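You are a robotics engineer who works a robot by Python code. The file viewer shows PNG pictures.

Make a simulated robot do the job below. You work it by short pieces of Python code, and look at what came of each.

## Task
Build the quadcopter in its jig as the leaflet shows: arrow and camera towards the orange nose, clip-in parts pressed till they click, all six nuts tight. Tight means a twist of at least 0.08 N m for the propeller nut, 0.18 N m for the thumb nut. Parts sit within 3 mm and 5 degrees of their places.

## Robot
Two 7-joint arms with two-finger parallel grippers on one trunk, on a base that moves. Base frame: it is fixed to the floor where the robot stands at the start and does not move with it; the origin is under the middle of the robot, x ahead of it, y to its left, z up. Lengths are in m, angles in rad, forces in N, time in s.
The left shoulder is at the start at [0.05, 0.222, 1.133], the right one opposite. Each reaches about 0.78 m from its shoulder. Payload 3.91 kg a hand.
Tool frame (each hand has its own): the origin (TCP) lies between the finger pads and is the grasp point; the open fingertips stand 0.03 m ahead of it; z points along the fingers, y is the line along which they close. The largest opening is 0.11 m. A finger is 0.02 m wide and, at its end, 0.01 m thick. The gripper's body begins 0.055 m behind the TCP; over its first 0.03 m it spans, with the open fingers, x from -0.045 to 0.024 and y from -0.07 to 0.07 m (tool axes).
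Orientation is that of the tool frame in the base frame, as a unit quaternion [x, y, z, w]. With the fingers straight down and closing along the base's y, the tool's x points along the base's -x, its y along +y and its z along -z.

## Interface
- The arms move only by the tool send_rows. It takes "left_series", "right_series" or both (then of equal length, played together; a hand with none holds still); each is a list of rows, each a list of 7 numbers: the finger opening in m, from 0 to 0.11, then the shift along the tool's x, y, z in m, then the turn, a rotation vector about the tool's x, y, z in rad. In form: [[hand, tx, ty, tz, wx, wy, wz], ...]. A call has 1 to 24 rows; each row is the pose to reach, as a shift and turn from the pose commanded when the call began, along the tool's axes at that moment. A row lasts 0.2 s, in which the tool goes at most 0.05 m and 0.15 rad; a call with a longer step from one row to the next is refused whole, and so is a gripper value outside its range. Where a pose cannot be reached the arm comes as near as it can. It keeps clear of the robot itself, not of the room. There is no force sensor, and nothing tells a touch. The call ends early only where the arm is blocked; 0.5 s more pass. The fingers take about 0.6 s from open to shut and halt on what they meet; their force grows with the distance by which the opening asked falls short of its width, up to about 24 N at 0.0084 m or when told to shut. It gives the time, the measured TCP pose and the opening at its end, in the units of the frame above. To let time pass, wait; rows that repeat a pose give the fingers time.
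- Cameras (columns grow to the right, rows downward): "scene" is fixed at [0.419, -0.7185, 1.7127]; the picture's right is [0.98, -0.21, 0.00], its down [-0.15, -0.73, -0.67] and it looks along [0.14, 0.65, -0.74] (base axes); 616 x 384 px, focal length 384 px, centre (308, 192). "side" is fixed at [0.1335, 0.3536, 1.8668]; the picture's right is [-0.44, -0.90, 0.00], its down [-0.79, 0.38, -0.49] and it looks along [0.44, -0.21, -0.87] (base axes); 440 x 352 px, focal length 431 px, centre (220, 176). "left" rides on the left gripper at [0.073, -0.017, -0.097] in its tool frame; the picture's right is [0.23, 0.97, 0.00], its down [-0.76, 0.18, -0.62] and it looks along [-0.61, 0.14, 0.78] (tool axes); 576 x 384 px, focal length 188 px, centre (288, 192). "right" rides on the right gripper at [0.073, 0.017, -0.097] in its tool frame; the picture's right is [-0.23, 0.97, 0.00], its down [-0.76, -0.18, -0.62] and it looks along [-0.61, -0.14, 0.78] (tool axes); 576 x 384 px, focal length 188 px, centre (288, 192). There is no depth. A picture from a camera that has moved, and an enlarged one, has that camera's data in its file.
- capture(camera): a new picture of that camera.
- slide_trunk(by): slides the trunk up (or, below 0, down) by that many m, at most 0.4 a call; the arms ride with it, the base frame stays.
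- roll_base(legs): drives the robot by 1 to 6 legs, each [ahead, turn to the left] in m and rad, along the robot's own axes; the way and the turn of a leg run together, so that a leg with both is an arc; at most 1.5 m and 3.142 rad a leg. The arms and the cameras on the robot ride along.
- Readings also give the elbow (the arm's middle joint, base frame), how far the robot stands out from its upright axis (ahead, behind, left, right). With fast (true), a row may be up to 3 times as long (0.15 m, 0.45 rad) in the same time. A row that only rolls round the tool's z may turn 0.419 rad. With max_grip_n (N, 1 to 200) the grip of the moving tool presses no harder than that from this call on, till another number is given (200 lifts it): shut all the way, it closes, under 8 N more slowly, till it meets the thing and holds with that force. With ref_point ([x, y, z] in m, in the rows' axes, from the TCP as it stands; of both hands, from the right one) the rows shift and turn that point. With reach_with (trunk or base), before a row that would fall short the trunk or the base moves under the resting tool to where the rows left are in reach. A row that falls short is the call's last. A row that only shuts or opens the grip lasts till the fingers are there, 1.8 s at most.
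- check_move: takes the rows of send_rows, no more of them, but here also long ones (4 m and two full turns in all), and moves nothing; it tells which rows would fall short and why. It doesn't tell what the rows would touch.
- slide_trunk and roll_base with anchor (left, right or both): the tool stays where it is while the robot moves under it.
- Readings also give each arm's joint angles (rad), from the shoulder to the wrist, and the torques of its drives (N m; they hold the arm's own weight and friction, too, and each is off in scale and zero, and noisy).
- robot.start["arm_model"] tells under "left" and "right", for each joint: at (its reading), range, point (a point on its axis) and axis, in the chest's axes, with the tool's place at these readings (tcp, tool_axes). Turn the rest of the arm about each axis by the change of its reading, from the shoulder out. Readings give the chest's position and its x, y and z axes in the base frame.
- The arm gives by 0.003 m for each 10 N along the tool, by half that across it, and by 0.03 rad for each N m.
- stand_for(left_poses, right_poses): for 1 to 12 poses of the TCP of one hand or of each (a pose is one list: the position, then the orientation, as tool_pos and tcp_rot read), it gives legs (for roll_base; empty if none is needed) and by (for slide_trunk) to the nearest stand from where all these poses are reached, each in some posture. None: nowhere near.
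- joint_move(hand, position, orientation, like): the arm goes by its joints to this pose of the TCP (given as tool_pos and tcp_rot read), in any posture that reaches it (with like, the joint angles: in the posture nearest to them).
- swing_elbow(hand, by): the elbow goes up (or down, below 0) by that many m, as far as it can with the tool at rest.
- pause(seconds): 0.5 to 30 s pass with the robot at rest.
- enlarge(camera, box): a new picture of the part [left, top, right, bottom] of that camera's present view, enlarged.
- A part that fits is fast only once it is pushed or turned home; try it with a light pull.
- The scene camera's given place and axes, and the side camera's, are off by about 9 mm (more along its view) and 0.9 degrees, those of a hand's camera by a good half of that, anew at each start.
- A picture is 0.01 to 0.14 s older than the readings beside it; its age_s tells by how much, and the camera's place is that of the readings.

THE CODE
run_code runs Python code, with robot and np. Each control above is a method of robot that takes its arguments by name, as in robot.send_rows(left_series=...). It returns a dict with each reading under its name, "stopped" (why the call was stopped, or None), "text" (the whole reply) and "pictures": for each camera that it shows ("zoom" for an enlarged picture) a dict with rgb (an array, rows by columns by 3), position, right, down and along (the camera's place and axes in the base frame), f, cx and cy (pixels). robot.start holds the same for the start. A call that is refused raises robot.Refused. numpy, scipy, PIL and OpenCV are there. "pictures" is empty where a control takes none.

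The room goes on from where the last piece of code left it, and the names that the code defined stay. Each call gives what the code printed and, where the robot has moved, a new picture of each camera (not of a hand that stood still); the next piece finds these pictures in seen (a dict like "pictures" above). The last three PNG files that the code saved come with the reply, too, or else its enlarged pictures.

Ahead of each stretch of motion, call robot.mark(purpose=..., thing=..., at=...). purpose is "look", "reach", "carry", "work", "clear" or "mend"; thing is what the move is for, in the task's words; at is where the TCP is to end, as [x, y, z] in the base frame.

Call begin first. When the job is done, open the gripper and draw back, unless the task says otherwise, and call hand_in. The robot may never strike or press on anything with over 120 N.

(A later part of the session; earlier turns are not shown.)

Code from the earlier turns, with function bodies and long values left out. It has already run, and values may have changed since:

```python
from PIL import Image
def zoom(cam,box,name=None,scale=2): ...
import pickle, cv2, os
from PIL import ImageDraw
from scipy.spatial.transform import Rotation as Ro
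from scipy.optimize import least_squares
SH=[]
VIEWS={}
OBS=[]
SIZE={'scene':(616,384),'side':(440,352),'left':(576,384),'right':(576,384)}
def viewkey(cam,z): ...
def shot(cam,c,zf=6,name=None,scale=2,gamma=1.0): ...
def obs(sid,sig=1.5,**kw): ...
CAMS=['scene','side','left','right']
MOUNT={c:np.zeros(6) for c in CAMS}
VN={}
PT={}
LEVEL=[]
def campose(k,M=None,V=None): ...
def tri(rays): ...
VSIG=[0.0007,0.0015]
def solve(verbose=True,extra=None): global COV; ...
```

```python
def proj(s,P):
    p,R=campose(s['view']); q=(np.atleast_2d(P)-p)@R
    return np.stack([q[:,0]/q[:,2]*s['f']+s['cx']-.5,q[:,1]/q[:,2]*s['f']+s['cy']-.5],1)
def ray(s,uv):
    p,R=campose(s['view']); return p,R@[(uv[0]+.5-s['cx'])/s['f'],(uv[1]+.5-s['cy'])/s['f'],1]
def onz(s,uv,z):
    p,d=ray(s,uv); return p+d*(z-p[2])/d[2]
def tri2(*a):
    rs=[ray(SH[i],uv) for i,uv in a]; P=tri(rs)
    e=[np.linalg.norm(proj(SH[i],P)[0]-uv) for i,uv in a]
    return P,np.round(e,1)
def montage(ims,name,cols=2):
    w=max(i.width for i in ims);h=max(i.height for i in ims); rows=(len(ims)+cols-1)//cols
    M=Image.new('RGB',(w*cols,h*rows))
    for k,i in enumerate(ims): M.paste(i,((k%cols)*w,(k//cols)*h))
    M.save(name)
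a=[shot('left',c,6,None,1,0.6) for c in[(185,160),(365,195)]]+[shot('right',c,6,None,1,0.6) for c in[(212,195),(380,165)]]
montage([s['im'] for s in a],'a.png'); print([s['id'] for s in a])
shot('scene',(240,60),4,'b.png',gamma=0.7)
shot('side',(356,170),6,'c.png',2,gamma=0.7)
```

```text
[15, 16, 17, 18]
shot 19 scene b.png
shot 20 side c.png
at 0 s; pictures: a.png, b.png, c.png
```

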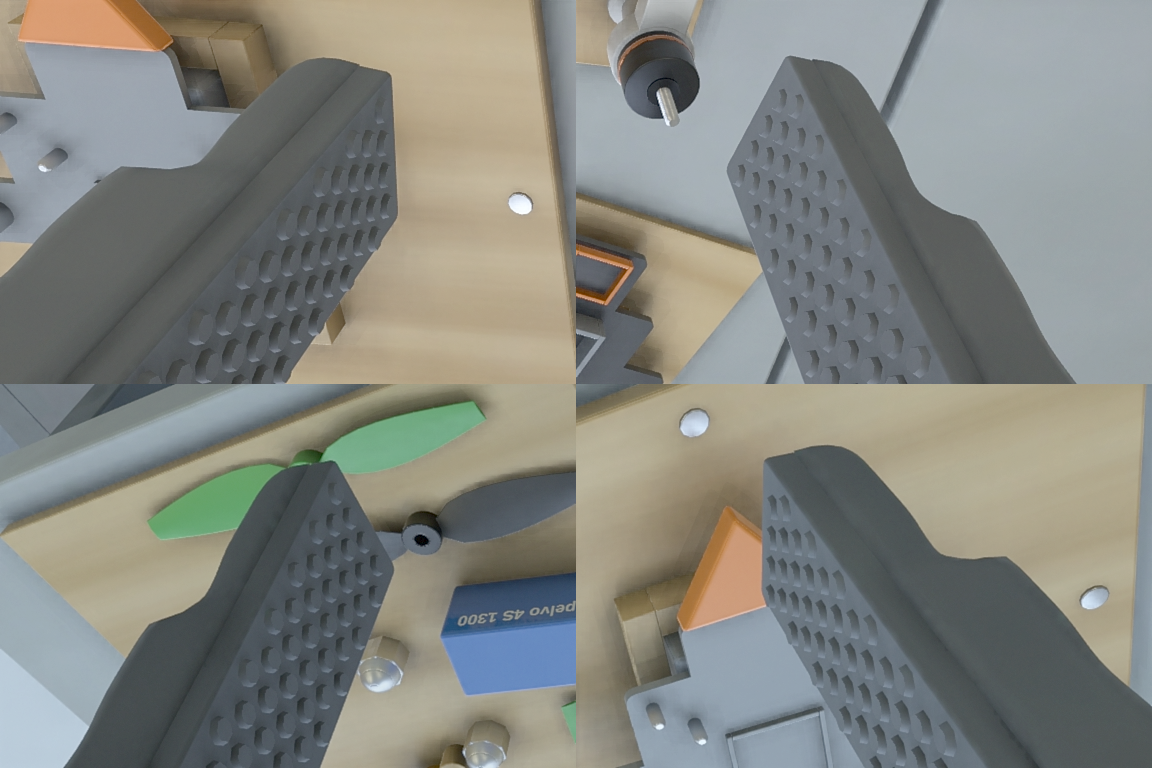

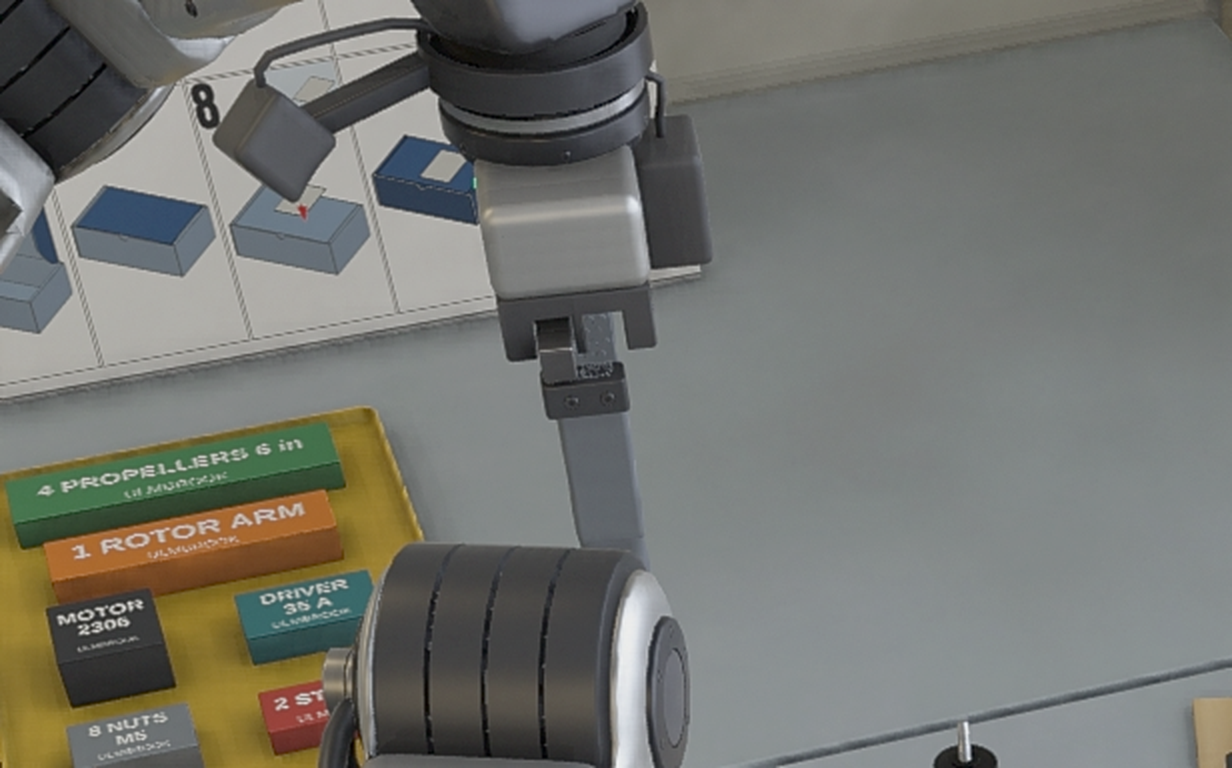

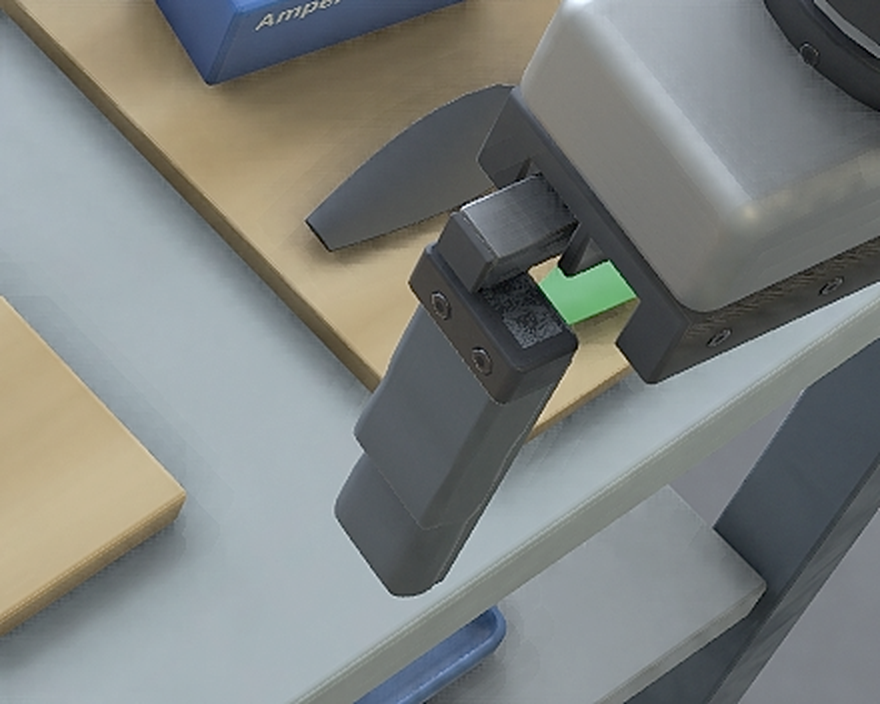

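```python
obs(16,sig=0.8,A4s=(96,122))
def nomcam(h):
    s=1 if h=='left' else -1
    r=np.array([0.2288*s,0.9735,0]); al=np.array([-0.6065,0.1416*s,0.7823]); al/=np.linalg.norm(al); r-=al*(r@al); r/=np.linalg.norm(r)
    return np.array([0.073,-0.017*s,-0.097]),np.stack([r,np.cross(al,r),al],1)
FOBS={'left':[(15,(392,73),(1,-1)),(15,(398,217),(-1,-1)),(16,(212,55),(1,1)),(16,(150,170),(-1,1))],
      'right':[(17,(334,76),(1,-1)),(17,(395,184),(-1,-1)),(18,(188,76),(1,1)),(18,(186,209),(-1,1))]}
for h in FOBS:
    pn,Rn=nomcam(h)
    def res(x):
        p=pn+Rn@x[:3]; R=Rn@Ro.from_rotvec(x[3:6]).as_matrix(); r=[]
        for sid,uv,(sx,sy) in FOBS[h]:
            s=SH[sid]; q=(np.array([sx*x[6],sy*0.055,0.03])-p)@R
            r+=[q[0]/q[2]*s['f']+s['cx']-.5-uv[0],q[1]/q[2]*s['f']+s['cy']-.5-uv[1]]
        return np.array(r+list((x[3:6]-MOUNT[h][3:])/0.003))
    so=least_squares(res,np.r_[MOUNT[h],0.01],x_scale=.001); print(h,so.x,so.fun, MOUNT[h])
q=[0,1,0,0]
print(robot.stand_for(right_poses=[[0.61,0,0.93]+q,[0.73,-0.08,0.96]+q,[0.81,-0.3,0.89]+q,[0.5,-0.3,0.9]+q,[0.6,-0.43,0.9]+q],left_poses=[[0.75,0.39,0.91]+q,[0.61,0,0.93]+q,[0.7,0.11,0.95]+q,[0.47,0.2,0.93]+q]))
shot('scene',(150,290),2,'a.png',gamma=0.7)
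shot('side',(330,260),2,'b.png',2,gamma=0.7)
```

```text
left [ 0.006  -0.0029  0.0052 -0.0011  0.0048 -0.0027  0.0096] [-0.3693 -0.1226  0.3962  0.1831 -0.2433  0.0472  0.2708 -0.1061  0.0493  0.1578 -0.3685] [ 0.003   0.0007  0.0054 -0.0013  0.0043 -0.0016]
right [-0.0015 -0.0056 -0.     -0.005  -0.0022  0.0026  0.0094] [ 0.475   0.4107 -0.4353 -0.1034 -0.0404 -0.5391 -0.0249  0.2806 -0.1512  0.1232 -0.6413] [-0.0034  0.0002 -0.0026 -0.0046 -0.0026  0.0045]
{'stopped': None, 'text': 'legs: None\nby: None', 'legs': None, 'by': None, 'pictures': {}}
shot 21 scene a.png
shot 22 side b.png
at 0 s; pictures: scene, side, a.png, b.png
```

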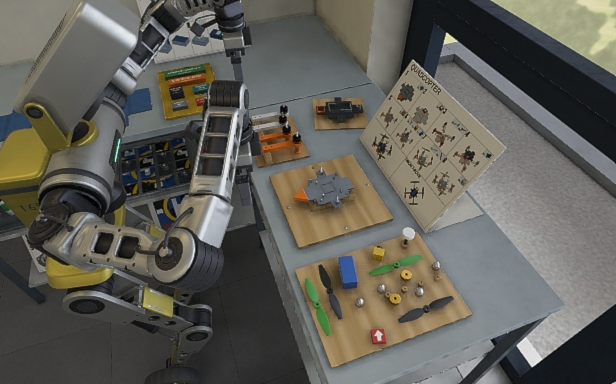

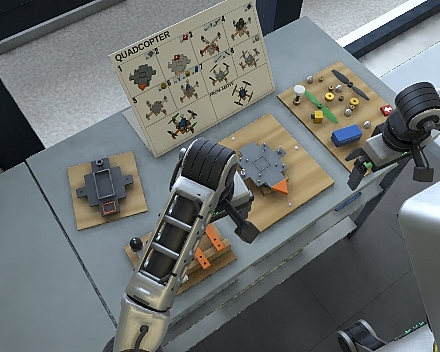

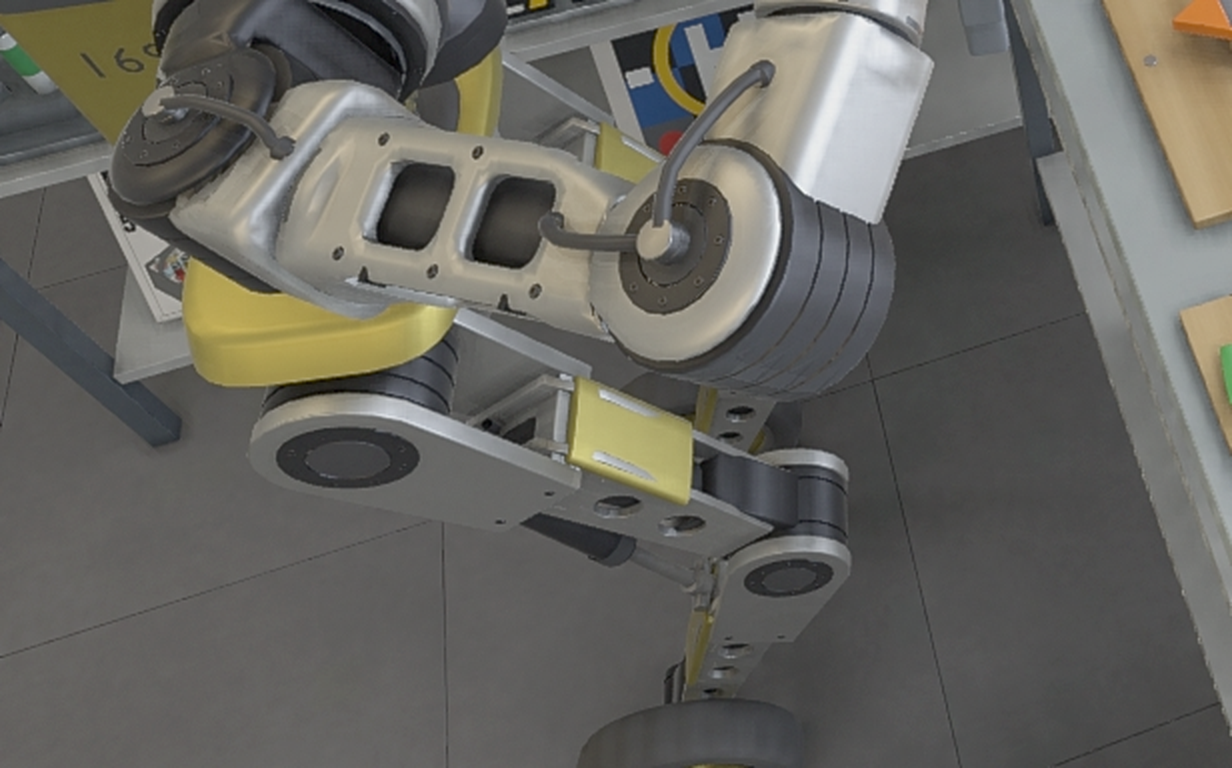

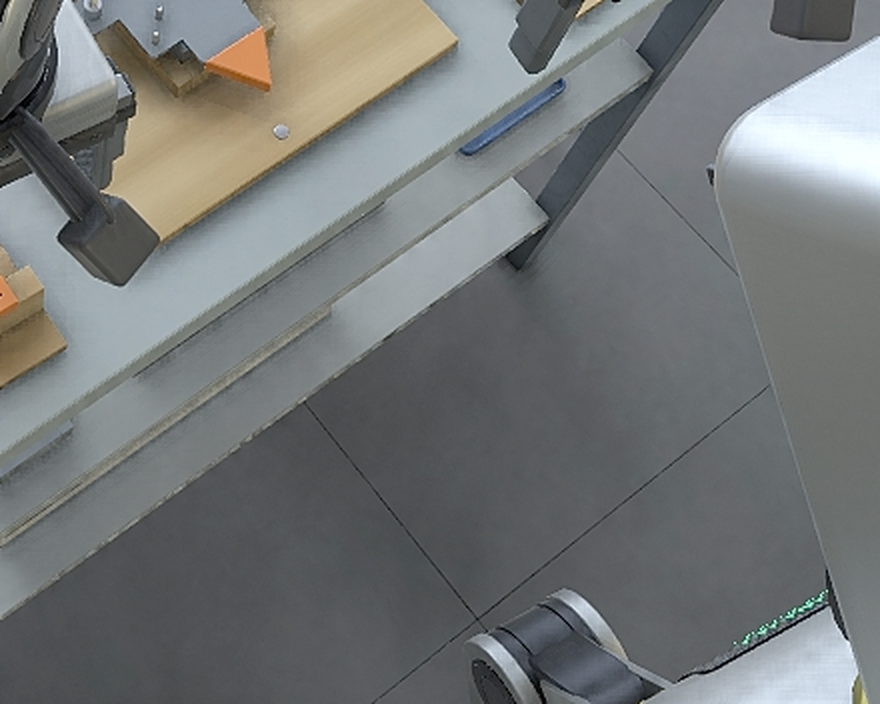

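```python
def fing_extra(M,V,P):
    r=[]
    for h in FOBS:
        pn,Rn=nomcam(h); x=M[h]; p=pn+Rn@x[:3]; R=Rn@Ro.from_rotvec(x[3:6]).as_matrix()
        for sid,uv,(sx,sy) in FOBS[h]:
            s=SH[sid]; q=(np.array([sx*0.0095,sy*0.055,0.03])-p)@R
            r+=[(q[0]/q[2]*s['f']+s['cx']-.5-uv[0])/3,(q[1]/q[2]*s['f']+s['cy']-.5-uv[1])/3]
    return np.array(r)
names=solve(extra=fing_extra)
print({k:v for k,v in VN.items()})
for n in ['scN','sL','sR','K1','T1','tR','A1i']: print(n,PT[n])
shot('scene',(338,292),4.4,'a.png')
shot('scene',(385,250),6,'b.png')
shot('scene',(385,325),6,'c.png')
```

```text
rms 0.5189160922906071 n 142
scene [-0.0026 -0.0003  0.0042 -0.006  -0.0187 -0.0058] sd [0.0025 0.0022 0.0038 0.0018 0.0022 0.0018]
side [ 0.0028  0.0024  0.0091  0.004  -0.0024  0.0035] sd [0.002  0.0021 0.0026 0.0021 0.0021 0.0018]
left [ 0.0056 -0.0029  0.0055 -0.0007  0.0072 -0.0025] sd [0.0004 0.0004 0.0005 0.0021 0.0022 0.0019]
right [-0.0019 -0.0055 -0.0005 -0.0053 -0.0002  0.0038] sd [0.0005 0.0005 0.0005 0.0027 0.0025 0.0019]
{'left:0.3315,0.2182,1.2721,-0.2281,0.9736,-0.0023,0.6067,0.1404,-0.7824': array([ 0.0002,  0.0003, -0.0007,  0.0003, -0.0001,  0.0005]), 'right:0.3112,-0.1047,1.2209,0.2296,0.9733,0.0005,0.6063,-0.1427,-0.7823': array([-0.0001, -0.0003,  0.0008, -0.0001, -0.0008, -0.0006])}
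scN [ 0.4857 -0.0167  0.8611]
sL [0.6    0.0619 0.9229]
sR [ 0.6186 -0.0567  0.9229]
K1 [ 0.5442 -0.2939  0.865 ]
T1 [ 0.6874 -0.3496  0.8738]
tR [0.7335 0.3323 0.87  ]
A1i [0.4529 0.2016 0.9024]
shot 23 scene a.png
shot 24 scene b.png
shot 25 scene c.png
at 0 s; pictures: a.png, b.png, c.png
```

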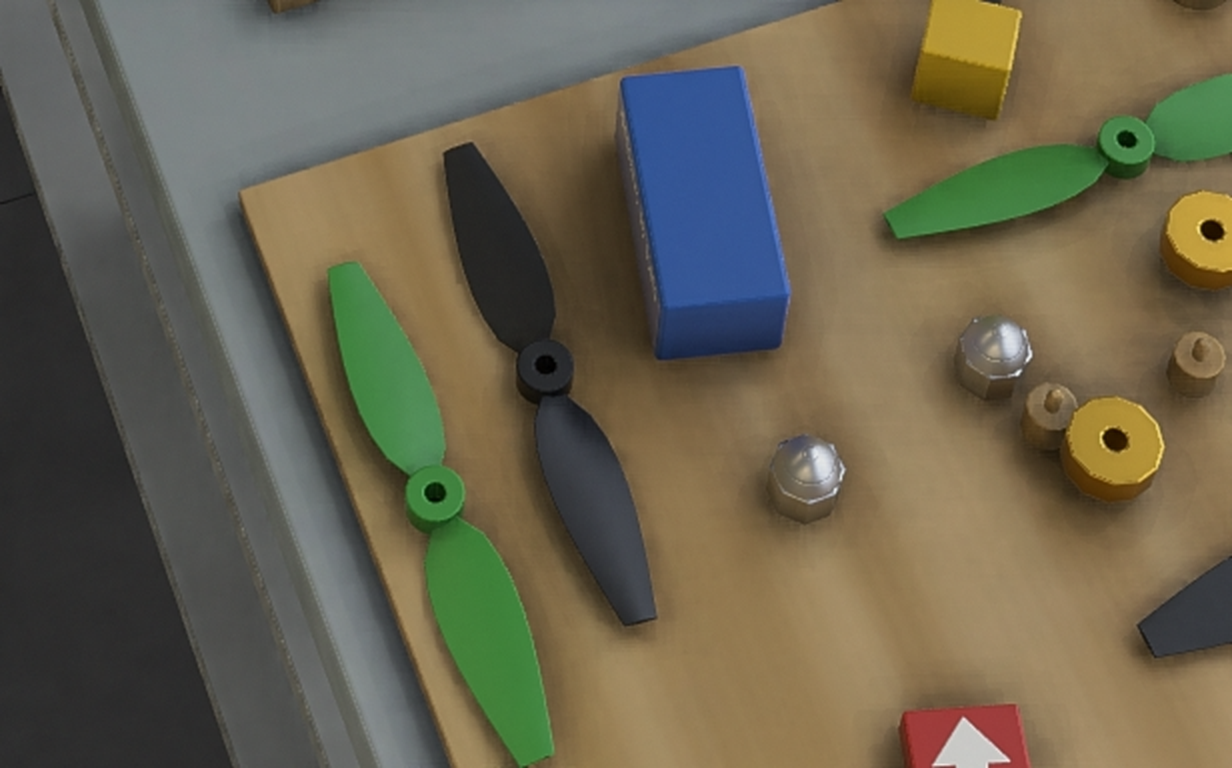

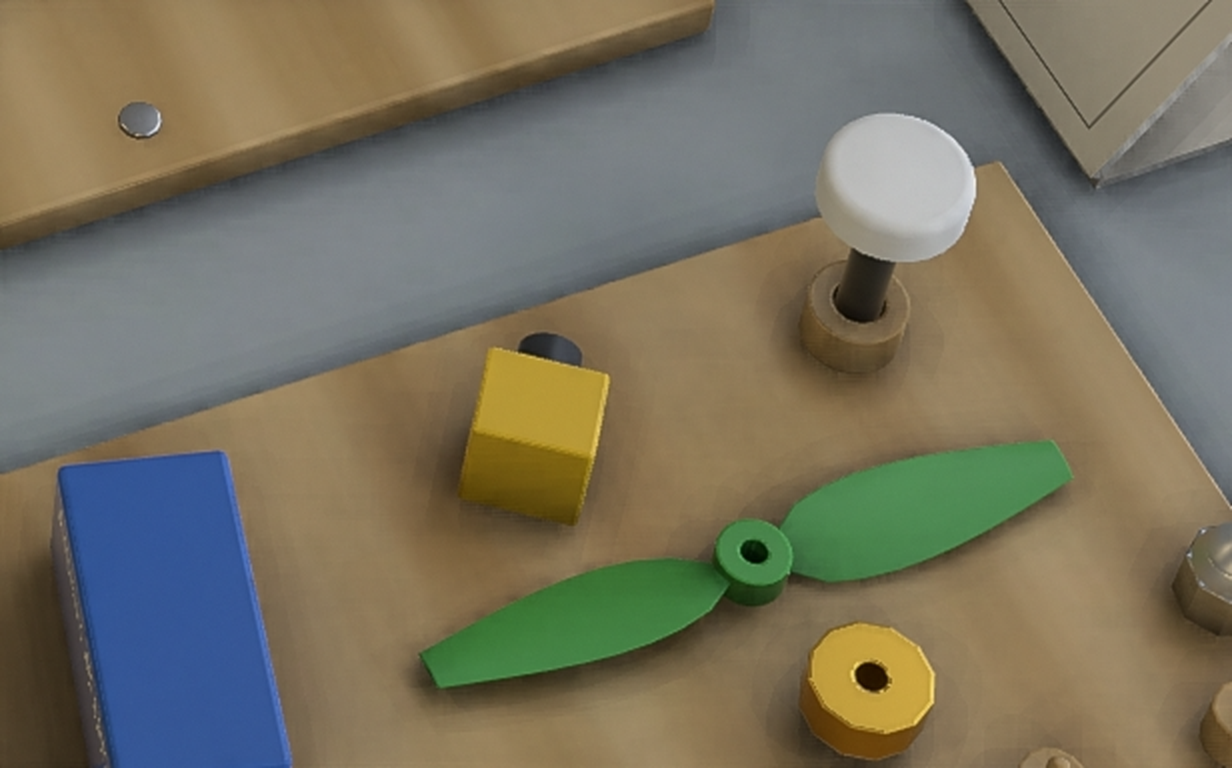

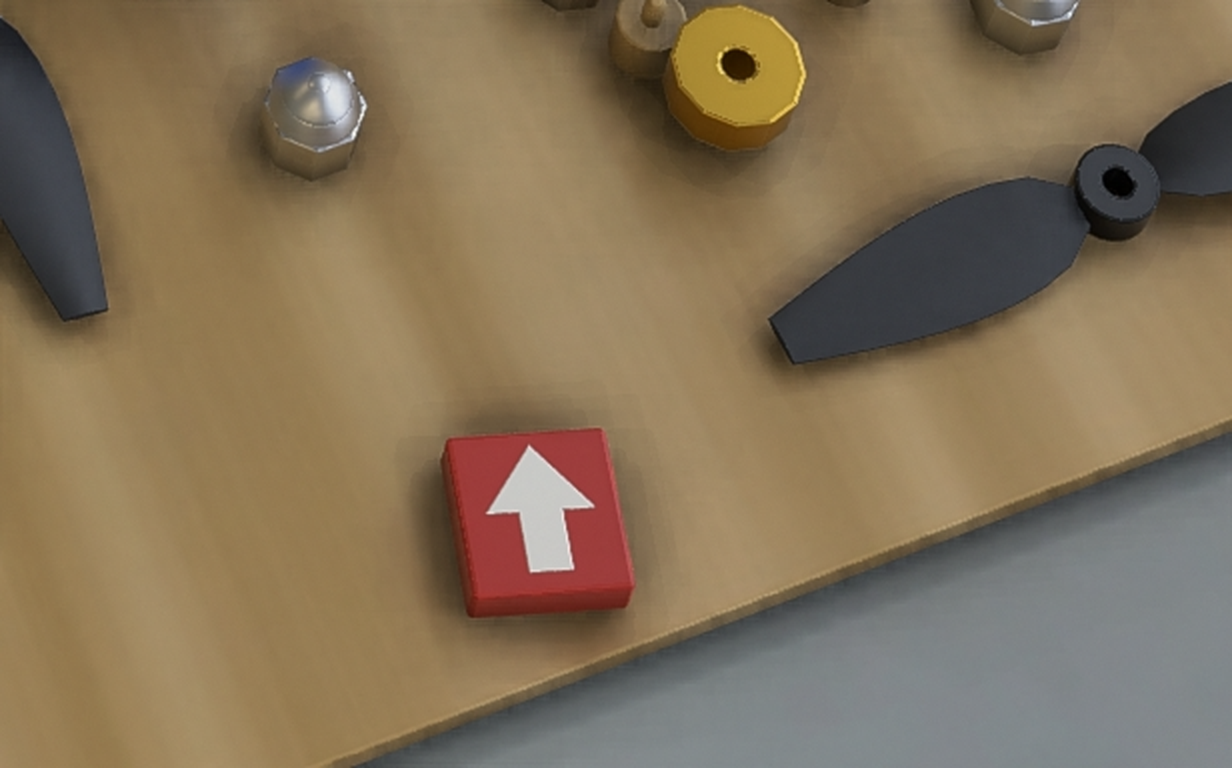

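```python
obs(23,K1=(545,364),G1=(435,491),batNL=(621,77),batFL=(743,66),batFR=(790,292),batNR=(658,305))
obs(24,scR=(140,119),camA=(489,348),camB=(610,375),camC=(595,458),camD=(472,429))
obs(25,arT=(529,444),arN=(486,514),arF=(595,507),arS1=(530,572),arS2=(575,569))
obs(14,arT=(879,296),arN=(961,321),arF=(912,241),arS1=(997,283),arS2=(975,250),batNL=(210,757),batFL=(120,612),batFR=(467,499),batNR=(559,640))
obs(12,camA=(361,782),camB=(354,674),camC=(468,675),camD=(476,783))
obs(6,batNL=(744,313),batFL=(769,401),batFR=(522,427),batNR=(485,341),camA=(877,523),camB=(861,577),camC=(795,570),camD=(806,516))
LEVEL+= [['arT','arN','arF','arS1','arS2'],['batNL','batFL','batFR','batNR'],['camA','camB','camC','camD']]
names=solve(extra=fing_extra)
for n in names:
    if n[:2] in('ar','ba','ca'): print(n,PT[n])
zb=PT['K1'][2]
print('parts board corner',tri2((24,(1000,162)),(12,(-60,362))))
# FC top corners
zf=PT['arT'][2]
c=[onz(SH[25],uv,zf) for uv in[(446,437),(604,427),(636,587),(471,600)]];print(np.array(c),np.mean(c,0))
print('FC bottom',tri2((25,(442,461)),(14,(889,391))))
print('bat bottom',tri2((23,(658,359)),(14,(513,737)),(6,(506,268))))
print('cam bottom',tri2((24,(459,499)),(12,(449,869)),(6,(817,451))))
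print('antenna top',tri2((24,(899,173)),(12,(127,357))))
print('antenna holder top',tri2((24,(859,300)),(12,(90,518))))
```

```text
rms 0.5896005787651455 n 178
scene [-0.003  -0.0009  0.0042 -0.0063 -0.0183 -0.0059] sd [0.0023 0.002  0.0034 0.0016 0.002  0.0017]
side [ 0.0036  0.003   0.0094  0.0045 -0.0033  0.0035] sd [0.0019 0.0019 0.0025 0.0018 0.0019 0.0018]
left [ 0.0055 -0.0029  0.0055 -0.0007  0.0075 -0.0025] sd [0.0004 0.0003 0.0005 0.002  0.0022 0.0018]
right [-0.0021 -0.0055 -0.0005 -0.0048  0.0007  0.0039] sd [0.0004 0.0004 0.0005 0.0024 0.0024 0.0019]
  big scene batNR [ 2.9813 -0.5782]
  big right:0.3112,- camC [-0.9755 -2.1373]
  big right:0.3112,- camD [ 2.8322 -1.3328]
batNL [ 0.5831 -0.2218  0.8875]
batFL [ 0.6175 -0.2251  0.8874]
batFR [ 0.6108 -0.2971  0.8874]
batNR [ 0.5763 -0.2938  0.8875]
camA [ 0.6803 -0.2089  0.8833]
camB [ 0.703  -0.2208  0.8833]
camC [ 0.6934 -0.24    0.8833]
camD [ 0.6707 -0.228   0.8833]
arT [ 0.626  -0.4106  0.8667]
arN [ 0.6142 -0.4214  0.8667]
arF [ 0.6342 -0.4243  0.8667]
arS1 [ 0.6188 -0.4332  0.8667]
arS2 [ 0.6271 -0.4342  0.8667]
parts board corner (array([ 0.8026, -0.1873,  0.8865]), array([2.1, 2.3]))
[[ 0.6114 -0.4063  0.8667]
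 [ 0.6407 -0.4102  0.8667]
 [ 0.6369 -0.4395  0.8667]
 [ 0.6069 -0.4359  0.8667]] [ 0.624  -0.423   0.8667]
FC bottom (array([ 0.6117, -0.4066,  0.856 ]), array([0.5, 0.5]))
bat bottom (array([ 0.5766, -0.294 ,  0.8563]), array([0.9, 1.6, 0.3]))
cam bottom (array([ 0.671 , -0.2278,  0.8563]), array([1.5, 2.6, 2.2]))
antenna top (array([ 0.7678, -0.2039,  0.9152]), array([0.2, 0.3]))
antenna holder top (array([ 0.7677, -0.2039,  0.8678]), array([0.8, 0.9]))
at 0 s; pictures: none, as the robot has not moved
```

```python
S0=shot('scene',(0,0),1,None,1); D0=shot('side',(0,0),1,None,1)
print(S0['id'],D0['id'])
print('table edge',[onz(S0,uv,0.85) for uv in[(252,173),(290,273),(326,380),(563,308)]])
print('leaflet corners',tri2((S0['id'],(413,59)),(D0['id'],(108,55))),tri2((S0['id'],(360,139)),(D0['id'],(158,157))),tri2((S0['id'],(427,233)),(D0['id'],(275,91))))
print('collar top R',tri2((0,(746,510)),(1,(818,151)),(3,(361,636))))
print('collar top L',tri2((0,(556,160)),(1,(271,485))))
print('plate concave corners',tri2((0,(778,488)),(1,(716,165))),tri2((0,(673,518)),(1,(807,268)),(3,(387,555))),tri2((0,(421,341)),(1,(603,617)),(4,(561,350))),tri2((0,(495,485)),(1,(826,473)),(3,(457,420))))
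print('nose top',tri2((0,(222,468)),(1,(934,781)),(4,(355,100))),tri2((0,(401,497)),(1,(904,566)),(4,(315,251))))
print('motor top',tri2((10,(818,461)),(5,(216,660))))
AM=robot.start['arm_model']
def fk(h,q,full=False):
    m=AM[h]; R=np.eye(3); t=np.zeros(3); pts=[]; ax=[]
    for i in range(7):
        p=np.array(m['point'][i]); a=np.array(m['axis'][i]); a/=np.linalg.norm(a)
        pts.append(R@p+t); ax.append(R@a)
        Ri=Ro.from_rotvec(a*(q[i]-m['at'][i])).as_matrix()
        t=R@(p-Ri@p)+t; R=R@Ri
    T=np.array(m['tool_axes']).T; U,_,Vt=np.linalg.svd(T); T=U@Vt
    if full: return R@m['tcp']+t,R@T,np.array(pts),np.array(ax)
    return R@m['tcp']+t,R@T
for h in('left','right'):
    q=np.array(AM[h]['at']); 
    for e in(0.035,0.3,0.5,0.7):
        q[3]=e; _,_,pts,_=fk(h,q,True); print(h,e,np.linalg.norm(pts[5]-pts[1]))
q=[0,1,0,0]
for nm,kw in dict(N4=dict(right_poses=[[0.83,-0.29,0.89]+q]),top=dict(left_poses=[[0.745,0.39,0.905]+q]),FC=dict(right_poses=[[0.624,-0.423,0.89]+q,[0.61,0,0.93]+q]),mFL=dict(left_poses=[[0.696,0.114,0.98]+q]),mFR=dict(right_poses=[[0.725,-0.08,0.98]+q])).items():
    print(nm,robot.stand_for(**kw)['text'])
```

```text
26 27
table edge [array([0.4   , 0.1496, 0.85  ]), array([ 0.4595, -0.2229,  0.85  ]), array([ 0.4923, -0.4858,  0.85  ]), array([ 1.0723, -0.4407,  0.85  ])]
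leaflet corners (array([0.9225, 0.263 , 1.1136]), array([0.2, 0.3])) (array([0.7738, 0.2326, 0.8532]), array([0.5, 0.6])) (array([ 0.8434, -0.1751,  0.8466]), array([1.3, 1.2]))
collar top R (array([ 0.6187, -0.0564,  0.905 ]), array([0.7, 1.2, 1.2]))
collar top L (array([0.6001, 0.0619, 0.9055]), array([0.7, 1. ]))
plate concave corners (array([ 0.6298, -0.043 ,  0.8943]), array([1.6, 2.1])) (array([ 0.6038, -0.0468,  0.8941]), array([1.3, 1.4, 0.4])) (array([0.5577, 0.0195, 0.8942]), array([0.2, 0.6, 0.5])) (array([ 0.5656, -0.0288,  0.8944]), array([0.5, 0.7, 0.8]))
nose top (array([ 0.504 , -0.0137,  0.8977]), array([0.8, 2.8, 2.4])) (array([ 0.5429, -0.0304,  0.8972]), array([0.9, 2.6, 1.5]))
motor top (array([0.5543, 0.213 , 0.921 ]), array([2.8, 2.7]))
left 0.035 0.5863147904811332
left 0.3 0.585101595108633
left 0.5 0.5773880911239362
left 0.7 0.5639071777131043
right 0.035 0.5862642792472734
right 0.3 0.5850537656740346
right 0.5 0.5773428124830224
right 0.7 0.5638648740060204
N4 legs: [[0.0, -0.785], [0.2121, 0.0], [0.0, 1.833]]
by: 0.0
top legs: [[0.0, 0.785], [0.1061, 0.0], [0.0, -1.833]]
by: 0.0
FC legs: [[0.075, 0.0], [0.0, 0.524]]
by: 0.0
mFL legs: [[0.075, 0.0], [0.0, -0.524]]
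by: 0.0
mFR legs: [[0.075, 0.0], [0.0, 1.047]]
by: 0.0
at 0 s; pictures: scene, side
```

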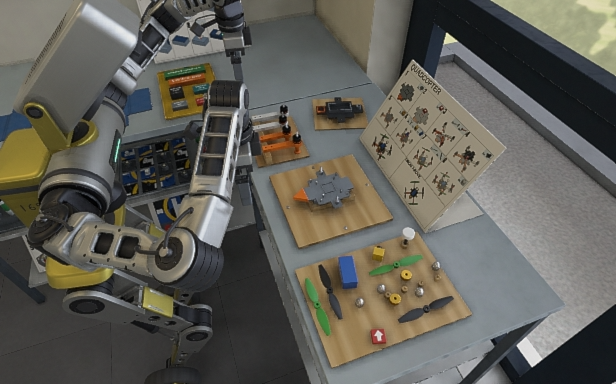

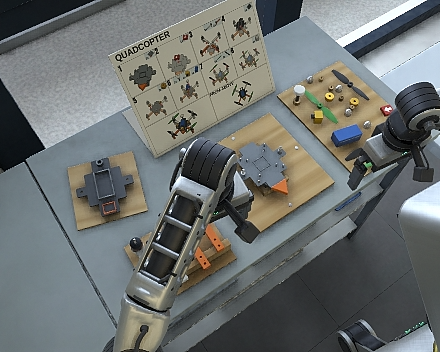

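```python
shot('side',(340,215),4,'a.png',2,gamma=0.6)
shot('right',(330,80),2,'b.png',2,gamma=0.7)
shot('left',(250,60),1.6,'c.png',2,gamma=0.6)
```

```text
shot 28 side a.png
shot 29 right b.png
shot 30 left c.png
at 0 s; pictures: a.png, b.png, c.png
```

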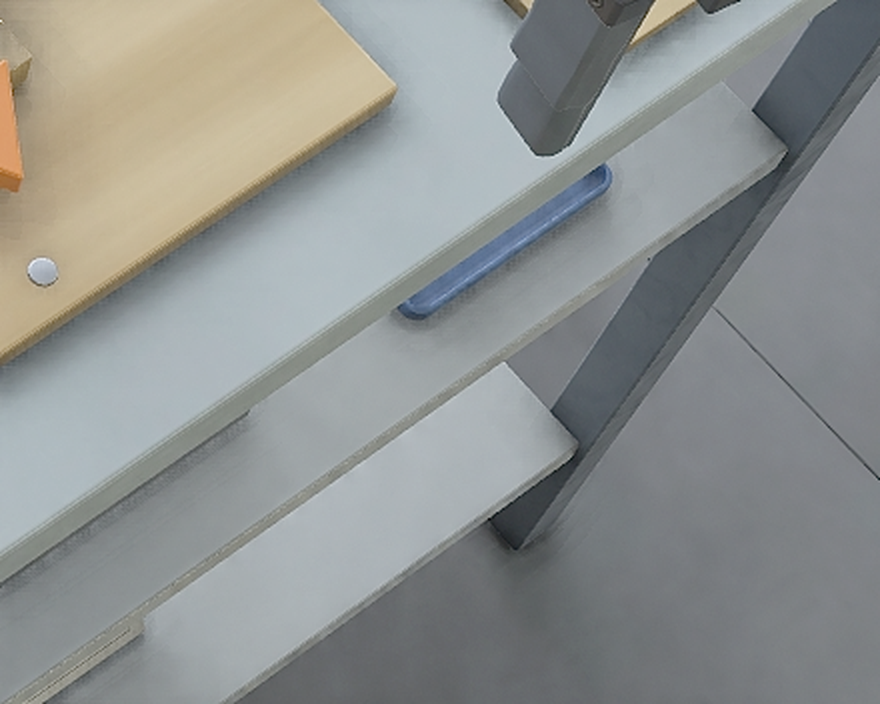

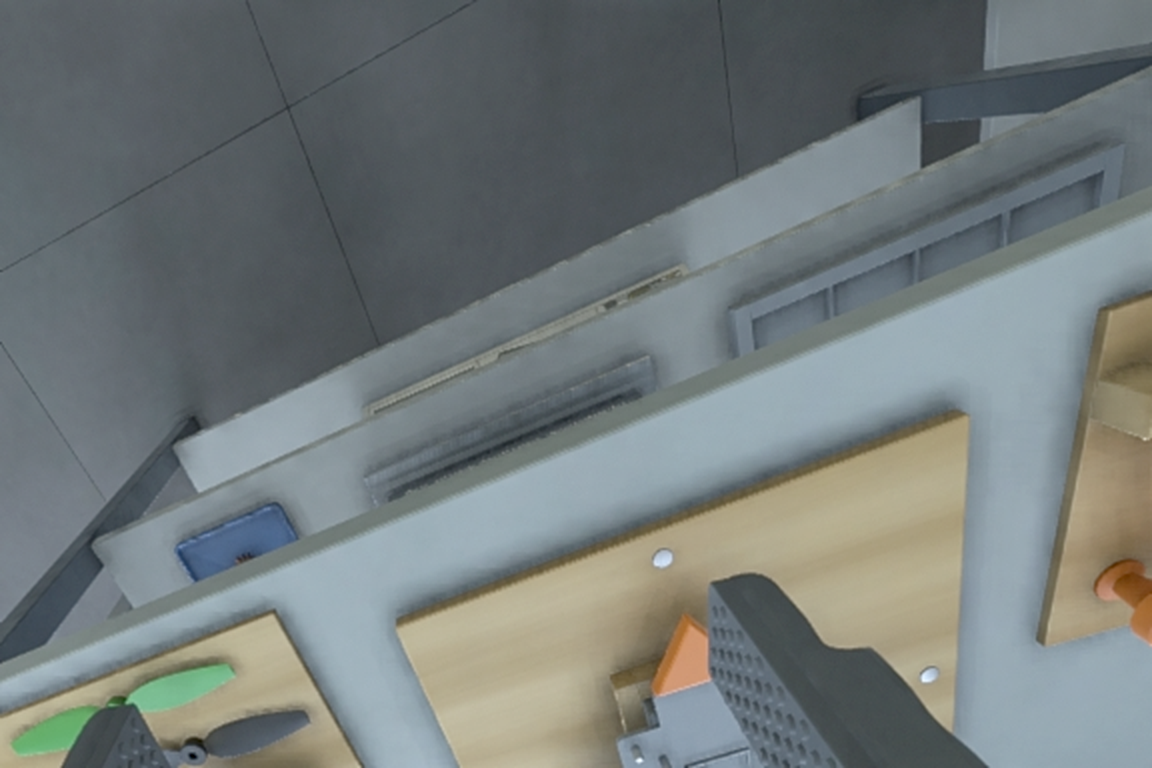

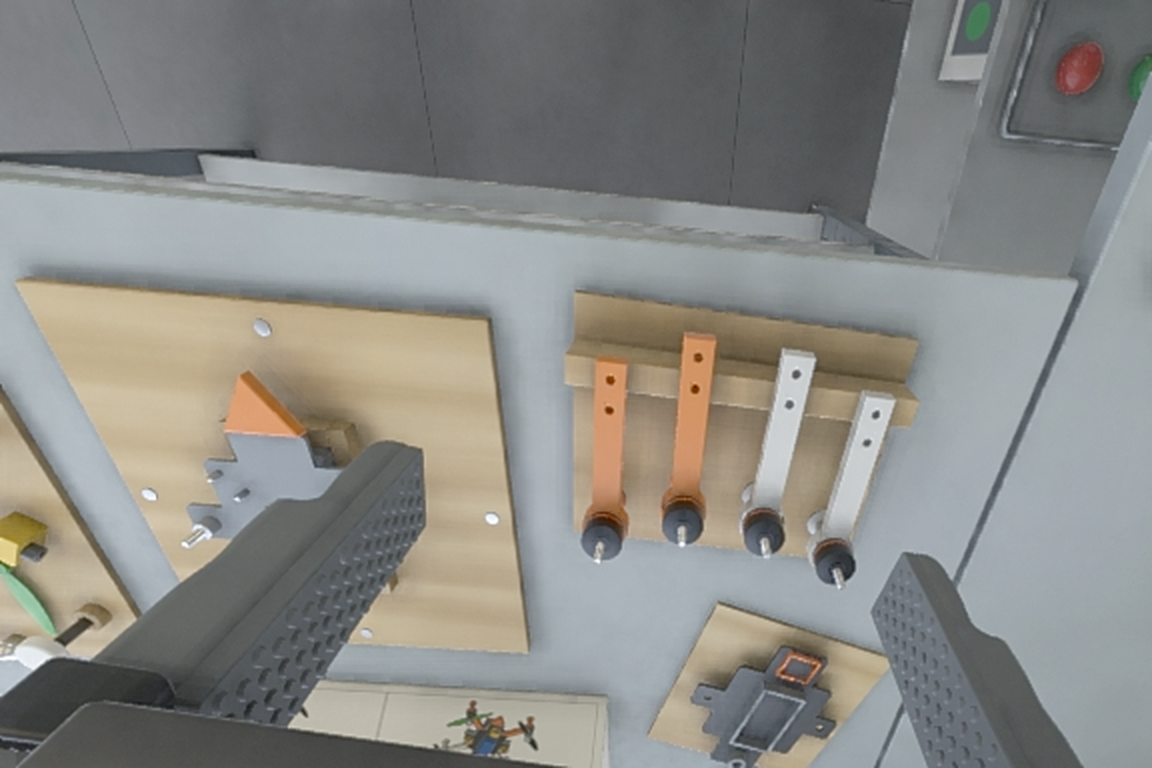

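```python
th=np.radians(8.9); TU=np.array([np.cos(th),np.sin(th),0]); TV=np.array([-np.sin(th),np.cos(th),0])
def uv(P): return np.array([P@TU,P@TV,P[2]])
for nm,a in dict(up=((28,(786,150)),(29,(92,544))),low=((28,(578,446)),(29,(174,445)),(30,(199,155))),leg=((28,(517,548)),(29,(193,418))),lowL=((29,(919,98)),(30,(823,215)))).items():
    P,e=tri2(*a); print(nm,P,uv(P),e)
# knee: outer disc centre of right knee, on planes of several y
for y in(-0.12,-0.15,-0.18,-0.21):
    p,d=ray(SH[21],(788,577)); P=p+d*(y-p[1])/d[1]
    p2,d2=ray(SH[21],(851,565)); P2=p2+d2*(y-p2[1])/d2[1]
    p3,d3=ray(SH[21],(345,458)); P3=p3+d3*(y-p3[1])/d3[1]
    print(y,P,P2,P3)
print('knee tri',tri2((21,(848,505)),(22,(575,592))))
print('wheel',onz(SH[21],(800,735),0.2),onz(SH[21],(690,700),0.26))
# left table's front edge
print([onz(S0,p,0.85) for p in[(0,165),(128,143)]],onz(SH[30],(1075,280),0.85),onz(SH[30],(1150,80),0.85))
```

```text
up [ 0.5216 -0.4786  0.4944] [ 0.4413 -0.5535  0.4944] [0.5 0.2]
low [ 0.5236 -0.4797  0.1519] [ 0.4431 -0.555   0.1519] [2.4 0.9 1.6]
leg [ 0.5242 -0.4912 -0.0103] [ 0.4419 -0.5664 -0.0103] [3.1 1.3]
lowL [0.3803 0.439  0.1531] [0.4436 0.3749 0.1531] [1.2 0.7]
-0.12 [ 0.117  -0.12    0.3493] [ 0.1725 -0.12    0.349 ] [-0.1167 -0.12    0.6876]
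-0.15 [ 0.1322 -0.15    0.4179] [ 0.1848 -0.15    0.4177] [-0.0897 -0.15    0.7392]
-0.18 [ 0.1473 -0.18    0.4866] [ 0.1972 -0.18    0.4864] [-0.0628 -0.18    0.7908]
-0.21 [ 0.1624 -0.21    0.5553] [ 0.2095 -0.21    0.5551] [-0.0359 -0.21    0.8424]
knee tri (array([ 0.1907, -0.1444,  0.5142]), array([14.1, 15.8]))
wheel [ 0.0946 -0.2064  0.2   ] [ 0.0101 -0.177   0.26  ]
[array([-0.3953,  0.3502,  0.85  ]), array([0.0001, 0.3776, 0.85  ])] [0.3445 0.4669 0.85  ] [0.2546 0.448  0.85  ]
at 0 s; pictures: none, as the robot has not moved
```

```python
LOG=[]
def log(r,tag=''):
    global LAST
    LAST=r
    e={k:v for k,v in r.items() if k not in('pictures','text')}; e['tag']=tag
    e['cams']={k:{a:b for a,b in v.items() if a!='rgb'} for k,v in r['pictures'].items() if k in('left','right')}
    LOG.append(e); return r
log(robot.start,'start')
robot.mark(purpose='reach',thing='red controller with the arrow',at=[0.624,-0.423,0.95])
r=log(robot.slide_trunk(by=0.03)); print(r['text'])
r=log(robot.roll_base(legs=[[0.185,0.155]])); print(r['text'])
```

```text
time_s: 1.1
left_tool_pos: [0.4057, 0.2359, 1.2036]
left_tcp_rot: [-0.002, 1.0, -0.001, -0.001]
left_opening: 0.1099
left_joint angles: [2.091, 0.846, -1.496, 1.665, 1.988, -1.984, 0.925]
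left_joint torques: [11.42, -3.36, 5.5, -2.26, 0.1, -0.04, -0.19]
left_elbow: [0.2332, 0.4314, 1.2697]
right_tool_pos: [0.3852, -0.1223, 1.1547]
right_tcp_rot: [0.001, 1.0, 0.001, 0.0]
right_opening: 0.11
right_joint angles: [1.864, 0.609, -1.316, 1.81, -1.218, 1.911, -1.847]
right_joint torques: [12.14, -1.73, 7.3, -3.96, -0.05, 0.1, 0.15]
right_elbow: [0.2925, -0.3744, 1.2422]
trunk travel left (down, up): [-0.405, 0.077]
robot x, y, heading: [0.0013, -0.004, -0.001]
stands out: [0.453, 0.293, 0.496, 0.441]
chest position: [-0.0006, 0.0008, 1.1647]
chest axes: [[1.0, 0.0, -0.0001], [0.0, 1.0, 0.0], [0.0001, 0.0, 1.0]]
time_s: 6.8
left_tool_pos: [0.5179, 0.289, 1.2044]
left_tcp_rot: [-0.06, 0.998, -0.001, -0.001]
left_opening: 0.1099
left_joint angles: [2.091, 0.845, -1.496, 1.663, 1.988, -1.986, 0.923]
left_joint torques: [10.8, -2.95, 5.0, -1.82, 0.05, 0.08, -0.13]
left_elbow: [0.3239, 0.4634, 1.2693]
right_tool_pos: [0.5394, -0.069, 1.1553]
right_tcp_rot: [-0.058, 0.998, 0.0, 0.0]
right_opening: 0.11
right_joint angles: [1.864, 0.607, -1.316, 1.808, -1.218, 1.911, -1.847]
right_joint torques: [11.84, -1.25, 7.27, -3.64, -0.18, 0.02, 0.16]
right_elbow: [0.4764, -0.3306, 1.2436]
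trunk travel left (down, up): [-0.405, 0.077]
robot x, y, heading: [0.1431, 0.0067, 0.117]
stands out: [0.453, 0.293, 0.496, 0.441]
chest position: [0.1422, 0.0072, 1.1631]
chest axes: [[0.9932, 0.1167, 0.0], [-0.1167, 0.9932, 0.0], [0.0, 0.0, 1.0]]
stopped in leg 1: the robot was blocked (the scanner: something stands in the base's way); the commanded pose is now the measured one
at 7 s; pictures: scene, right, left, side
```

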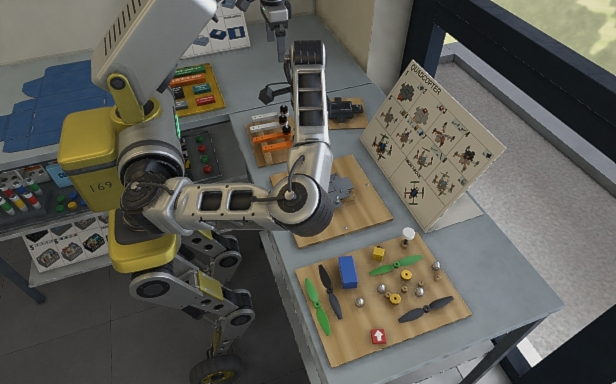

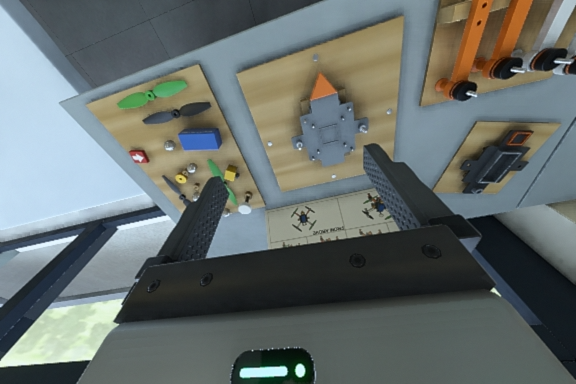

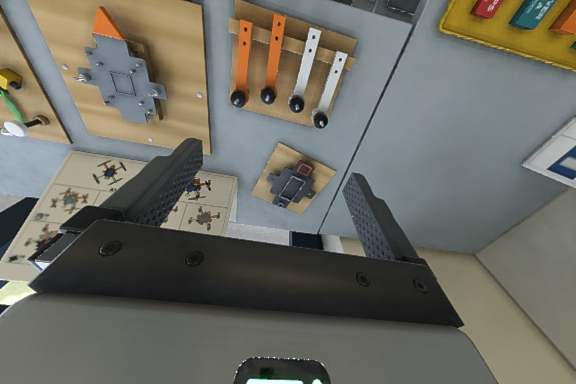

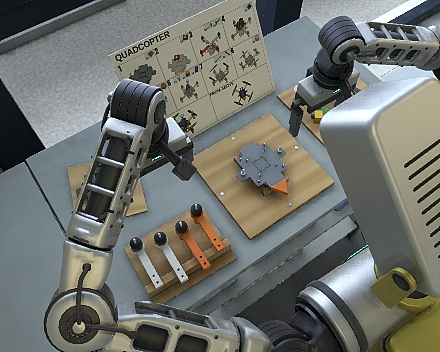

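```python
from scipy.ndimage import map_coordinates, gaussian_filter
CUR={}
def cur(cam):
    s=shot(cam,(0,0),1,None,1); CUR[cam]=s; return s
def look(cam,P,zf=6,name=None,scale=2,gamma=1.0,fresh=False):
    if fresh or cam not in CUR: cur(cam)
    c=proj(CUR[cam],np.array(P))[0]
    return shot(cam,c,zf,name,scale,gamma)
def rect(s,P,half,res=0.0001,yaw=0):
    # top view on plane z=P[2]: picture right = -y, up = +x (turned by yaw)
    n=int(round(half/res)); g=np.arange(-n,n+1)*res
    ex=np.array([np.cos(yaw),np.sin(yaw),0]); ey=np.array([-np.sin(yaw),np.cos(yaw),0])
    W=np.array(P)+(-g)[:,None,None]*ex+(-g)[None,:,None]*ey
    q=proj(s,W.reshape(-1,3)).reshape(2*n+1,2*n+1,2).astype(np.float32)
    return cv2.remap(np.array(s['im']),q[...,0],q[...,1],cv2.INTER_CUBIC)
def circ(s,P,r,search=0.004,res=0.00005,rs=(0.85,0.92,1,1.08,1.15)):
    half=r*1.3+search; a=rect(s,P,half,res).astype(float); n=a.shape[0]//2
    a=gaussian_filter(a,(2.5,2.5,0)); gy,gx=np.gradient(a,axis=(0,1))
    t=np.linspace(0,2*np.pi,48,endpoint=False); best=(-1,)
    def score(cx,cy,rr):
        X=cx[...,None]+rr/res*np.cos(t); Y=cy[...,None]+rr/res*np.sin(t); v=0
        for c in range(3):
            v=v+(map_coordinates(gx[...,c],[Y,X],order=1)*np.cos(t)+map_coordinates(gy[...,c],[Y,X],order=1)*np.sin(t))**2
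        return (v**.25).mean(-1)
    m=int(search/res); cx,cy=np.meshgrid(np.arange(n-m,n+m+1,3.),np.arange(n-m,n+m+1,3.))
    sc=score(cx,cy,r); i=np.unravel_index(sc.argmax(),sc.shape); x0,y0=cx[i],cy[i]
    cx,cy=np.meshgrid(x0+np.arange(-6,6.1,.5),y0+np.arange(-6,6.1,.5))
    for k in rs:
        sc=score(cx,cy,r*k); i=np.unravel_index(sc.argmax(),sc.shape)
        if sc[i]>best[0]: best=(sc[i],cx[i],cy[i],r*k)
    _,x,y,rr=best
    Q=np.array(P)+[-(y-n)*res,-(x-n)*res,0]
    im=Image.fromarray(rect(s,P,half,res)); d=ImageDraw.Draw(im); R=rr/res
    for tt in t[::4]: d.point([(x+R*np.cos(tt)+i,y+R*np.sin(tt)+j) for i in(-1,0,1) for j in(-1,0,1)],fill=(255,0,0))
    d.line([(n-6,n),(n+6,n)],fill=(0,255,0)); d.line([(n,n-6),(n,n+6)],fill=(0,255,0))
    return Q,rr,im.resize((150,150),Image.LANCZOS)
def radius(n):
    if n.startswith('sc'): return 0.0045
    if n[0]=='A' and n[2] in'io': return 0.0025
    if n[0] in'KG' : return 0.0027
    if n[0]=='T': return 0.0027
    if n in('tL','tR'): return 0.0028
    if n=='tA': return 0.0043
    if n in('kL','kR'): return 0.006
def auto(cam,names,search=0.004,add=True,sig=1.2):
    cur(cam); ims=[]; W,H=SIZE[cam]
    for n in names:
        c=proj(CUR[cam],PT[n])[0]
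        if not(3<c[0]<W-3 and 3<c[1]<H-3): continue
        s=look(cam,PT[n]); Q,rr,im=circ(s,PT[n],radius(n),search)
        if add: obs(s['id'],sig=sig,**{n:proj(s,Q)[0]})
        ImageDraw.Draw(im).text((2,2),'%s %s\n%.1f %.1f r%.1f'%(cam,n,*(1000*(Q-PT[n])[:2]),rr*1000),fill=(255,255,0)); ims.append(im)
        s['im']=None; s['raw']=None
    return ims
def drop(cam,*names):
    k=CUR[cam]['view']; OBS[:]=[o for o in OBS if not(o[0]==k and o[1] in names)]
PT['kR']=np.array([0.6187,-0.0564,0.905]);PT['kL']=np.array([0.6001,0.0619,0.9052])
PT['A2i']=onz(SH[5],(457,197),PT['A1i'][2]); PT['G1']=onz(SH[23],(435,491),PT['K1'][2])
AH=['A%d%s'%(i,c) for i in(1,2,3,4) for c in 'io']; SC=['scN','scF','scL','scR']
ims=auto('left',SC+AH+['tL','tR','tA','G2'])+auto('right',SC+['G1','K1','T1','T2','A1o','A1i','tR'])+auto('side',SC+AH)
montage(ims,'a.png',8)
for h in('left','right'): print({a:b for a,b in robot.capture(camera=h)['pictures'][h].items() if a!='rgb'})
```

```text
{'position': array([0.4456, 0.2647, 1.3019]), 'right': array([-0.3409,  0.9401, -0.0005]), 'down': array([0.736 , 0.2671, 0.622 ]), 'along': array([ 0.5849,  0.2117, -0.783 ]), 'f': 187.7, 'cx': 288.0, 'cy': 192.0, 'age_s': 0.019}
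{'position': array([ 0.466 , -0.06  ,  1.2512]), 'right': array([ 0.1132,  0.9936, -0.0001]), 'down': array([ 0.7785, -0.0886,  0.6214]), 'along': array([ 0.6174, -0.0704, -0.7835]), 'f': 187.7, 'cx': 288.0, 'cy': 192.0, 'age_s': 0.042}
at 7 s; pictures: a.png
```

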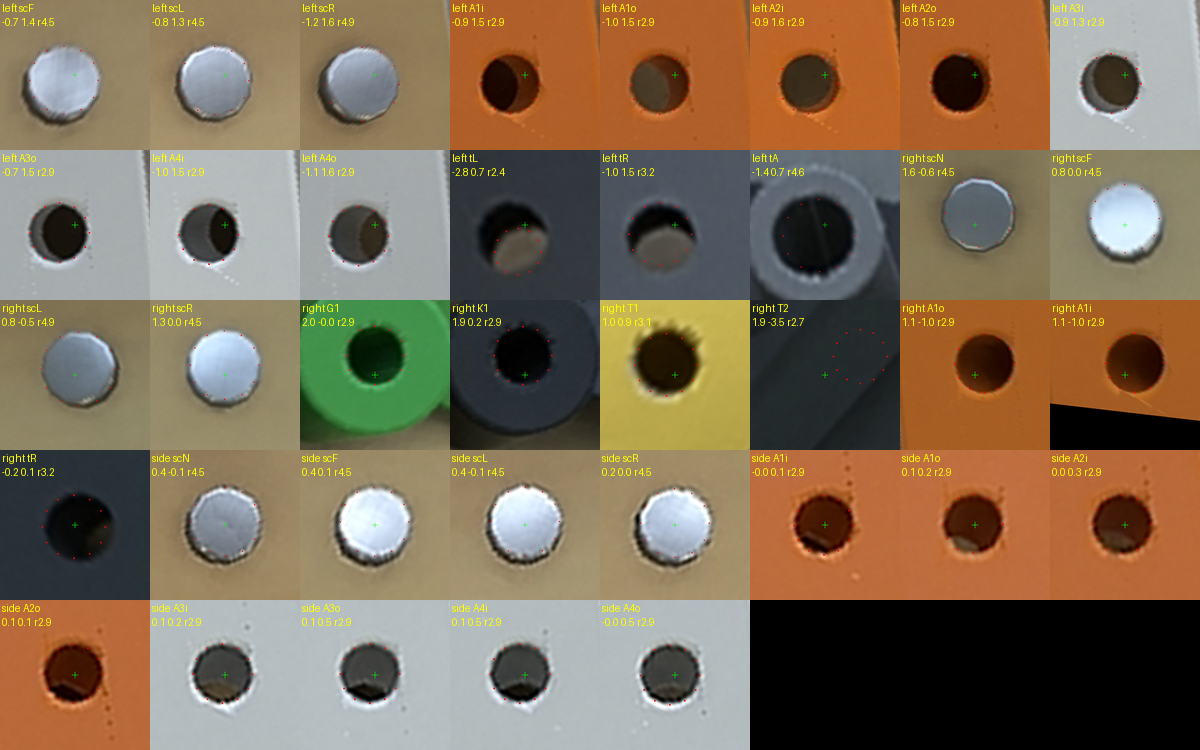

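```python
def radius(n):
    if n.startswith('sc'): return 0.0046
    if n[0]=='A' and n[2] in'io': return 0.00285
    if n[0] in'KG' : return 0.0029
    if n[0]=='T': return 0.0031
    if n in('tL','tR'): return 0.0034
    if n=='tA': return 0.0048
    if n in('kL','kR'): return 0.006
_c=circ
def circ(s,P,r,search=0.004,res=0.00005,rs=(0.96,1,1.04)): return _c(s,P,r,search,res,rs)
drop('right','T2','tR')
ims=auto('left',SC+AH+['tL','tR','tA'])+auto('right',SC+['G1','K1','T1','A1o','A1i'])+auto('side',SC+AH)+auto('scene',['scF','scR','G1','K1','K2','G2','T1','T2','A1i','A1o','A2i','A2o','A3i','A3o','A4i','A4o','tA'])
montage([i.resize((110,110)) for i in ims],'a.png',11)
C0=(PT['sL']+PT['sR'])/2; C0[2]=0.9
look('left',C0,4.5,'b.png'); look('right',C0,5,'c.png')
```

```text
shot 127 left b.png
shot 128 right c.png
at 7 s; pictures: a.png, b.png, c.png
```

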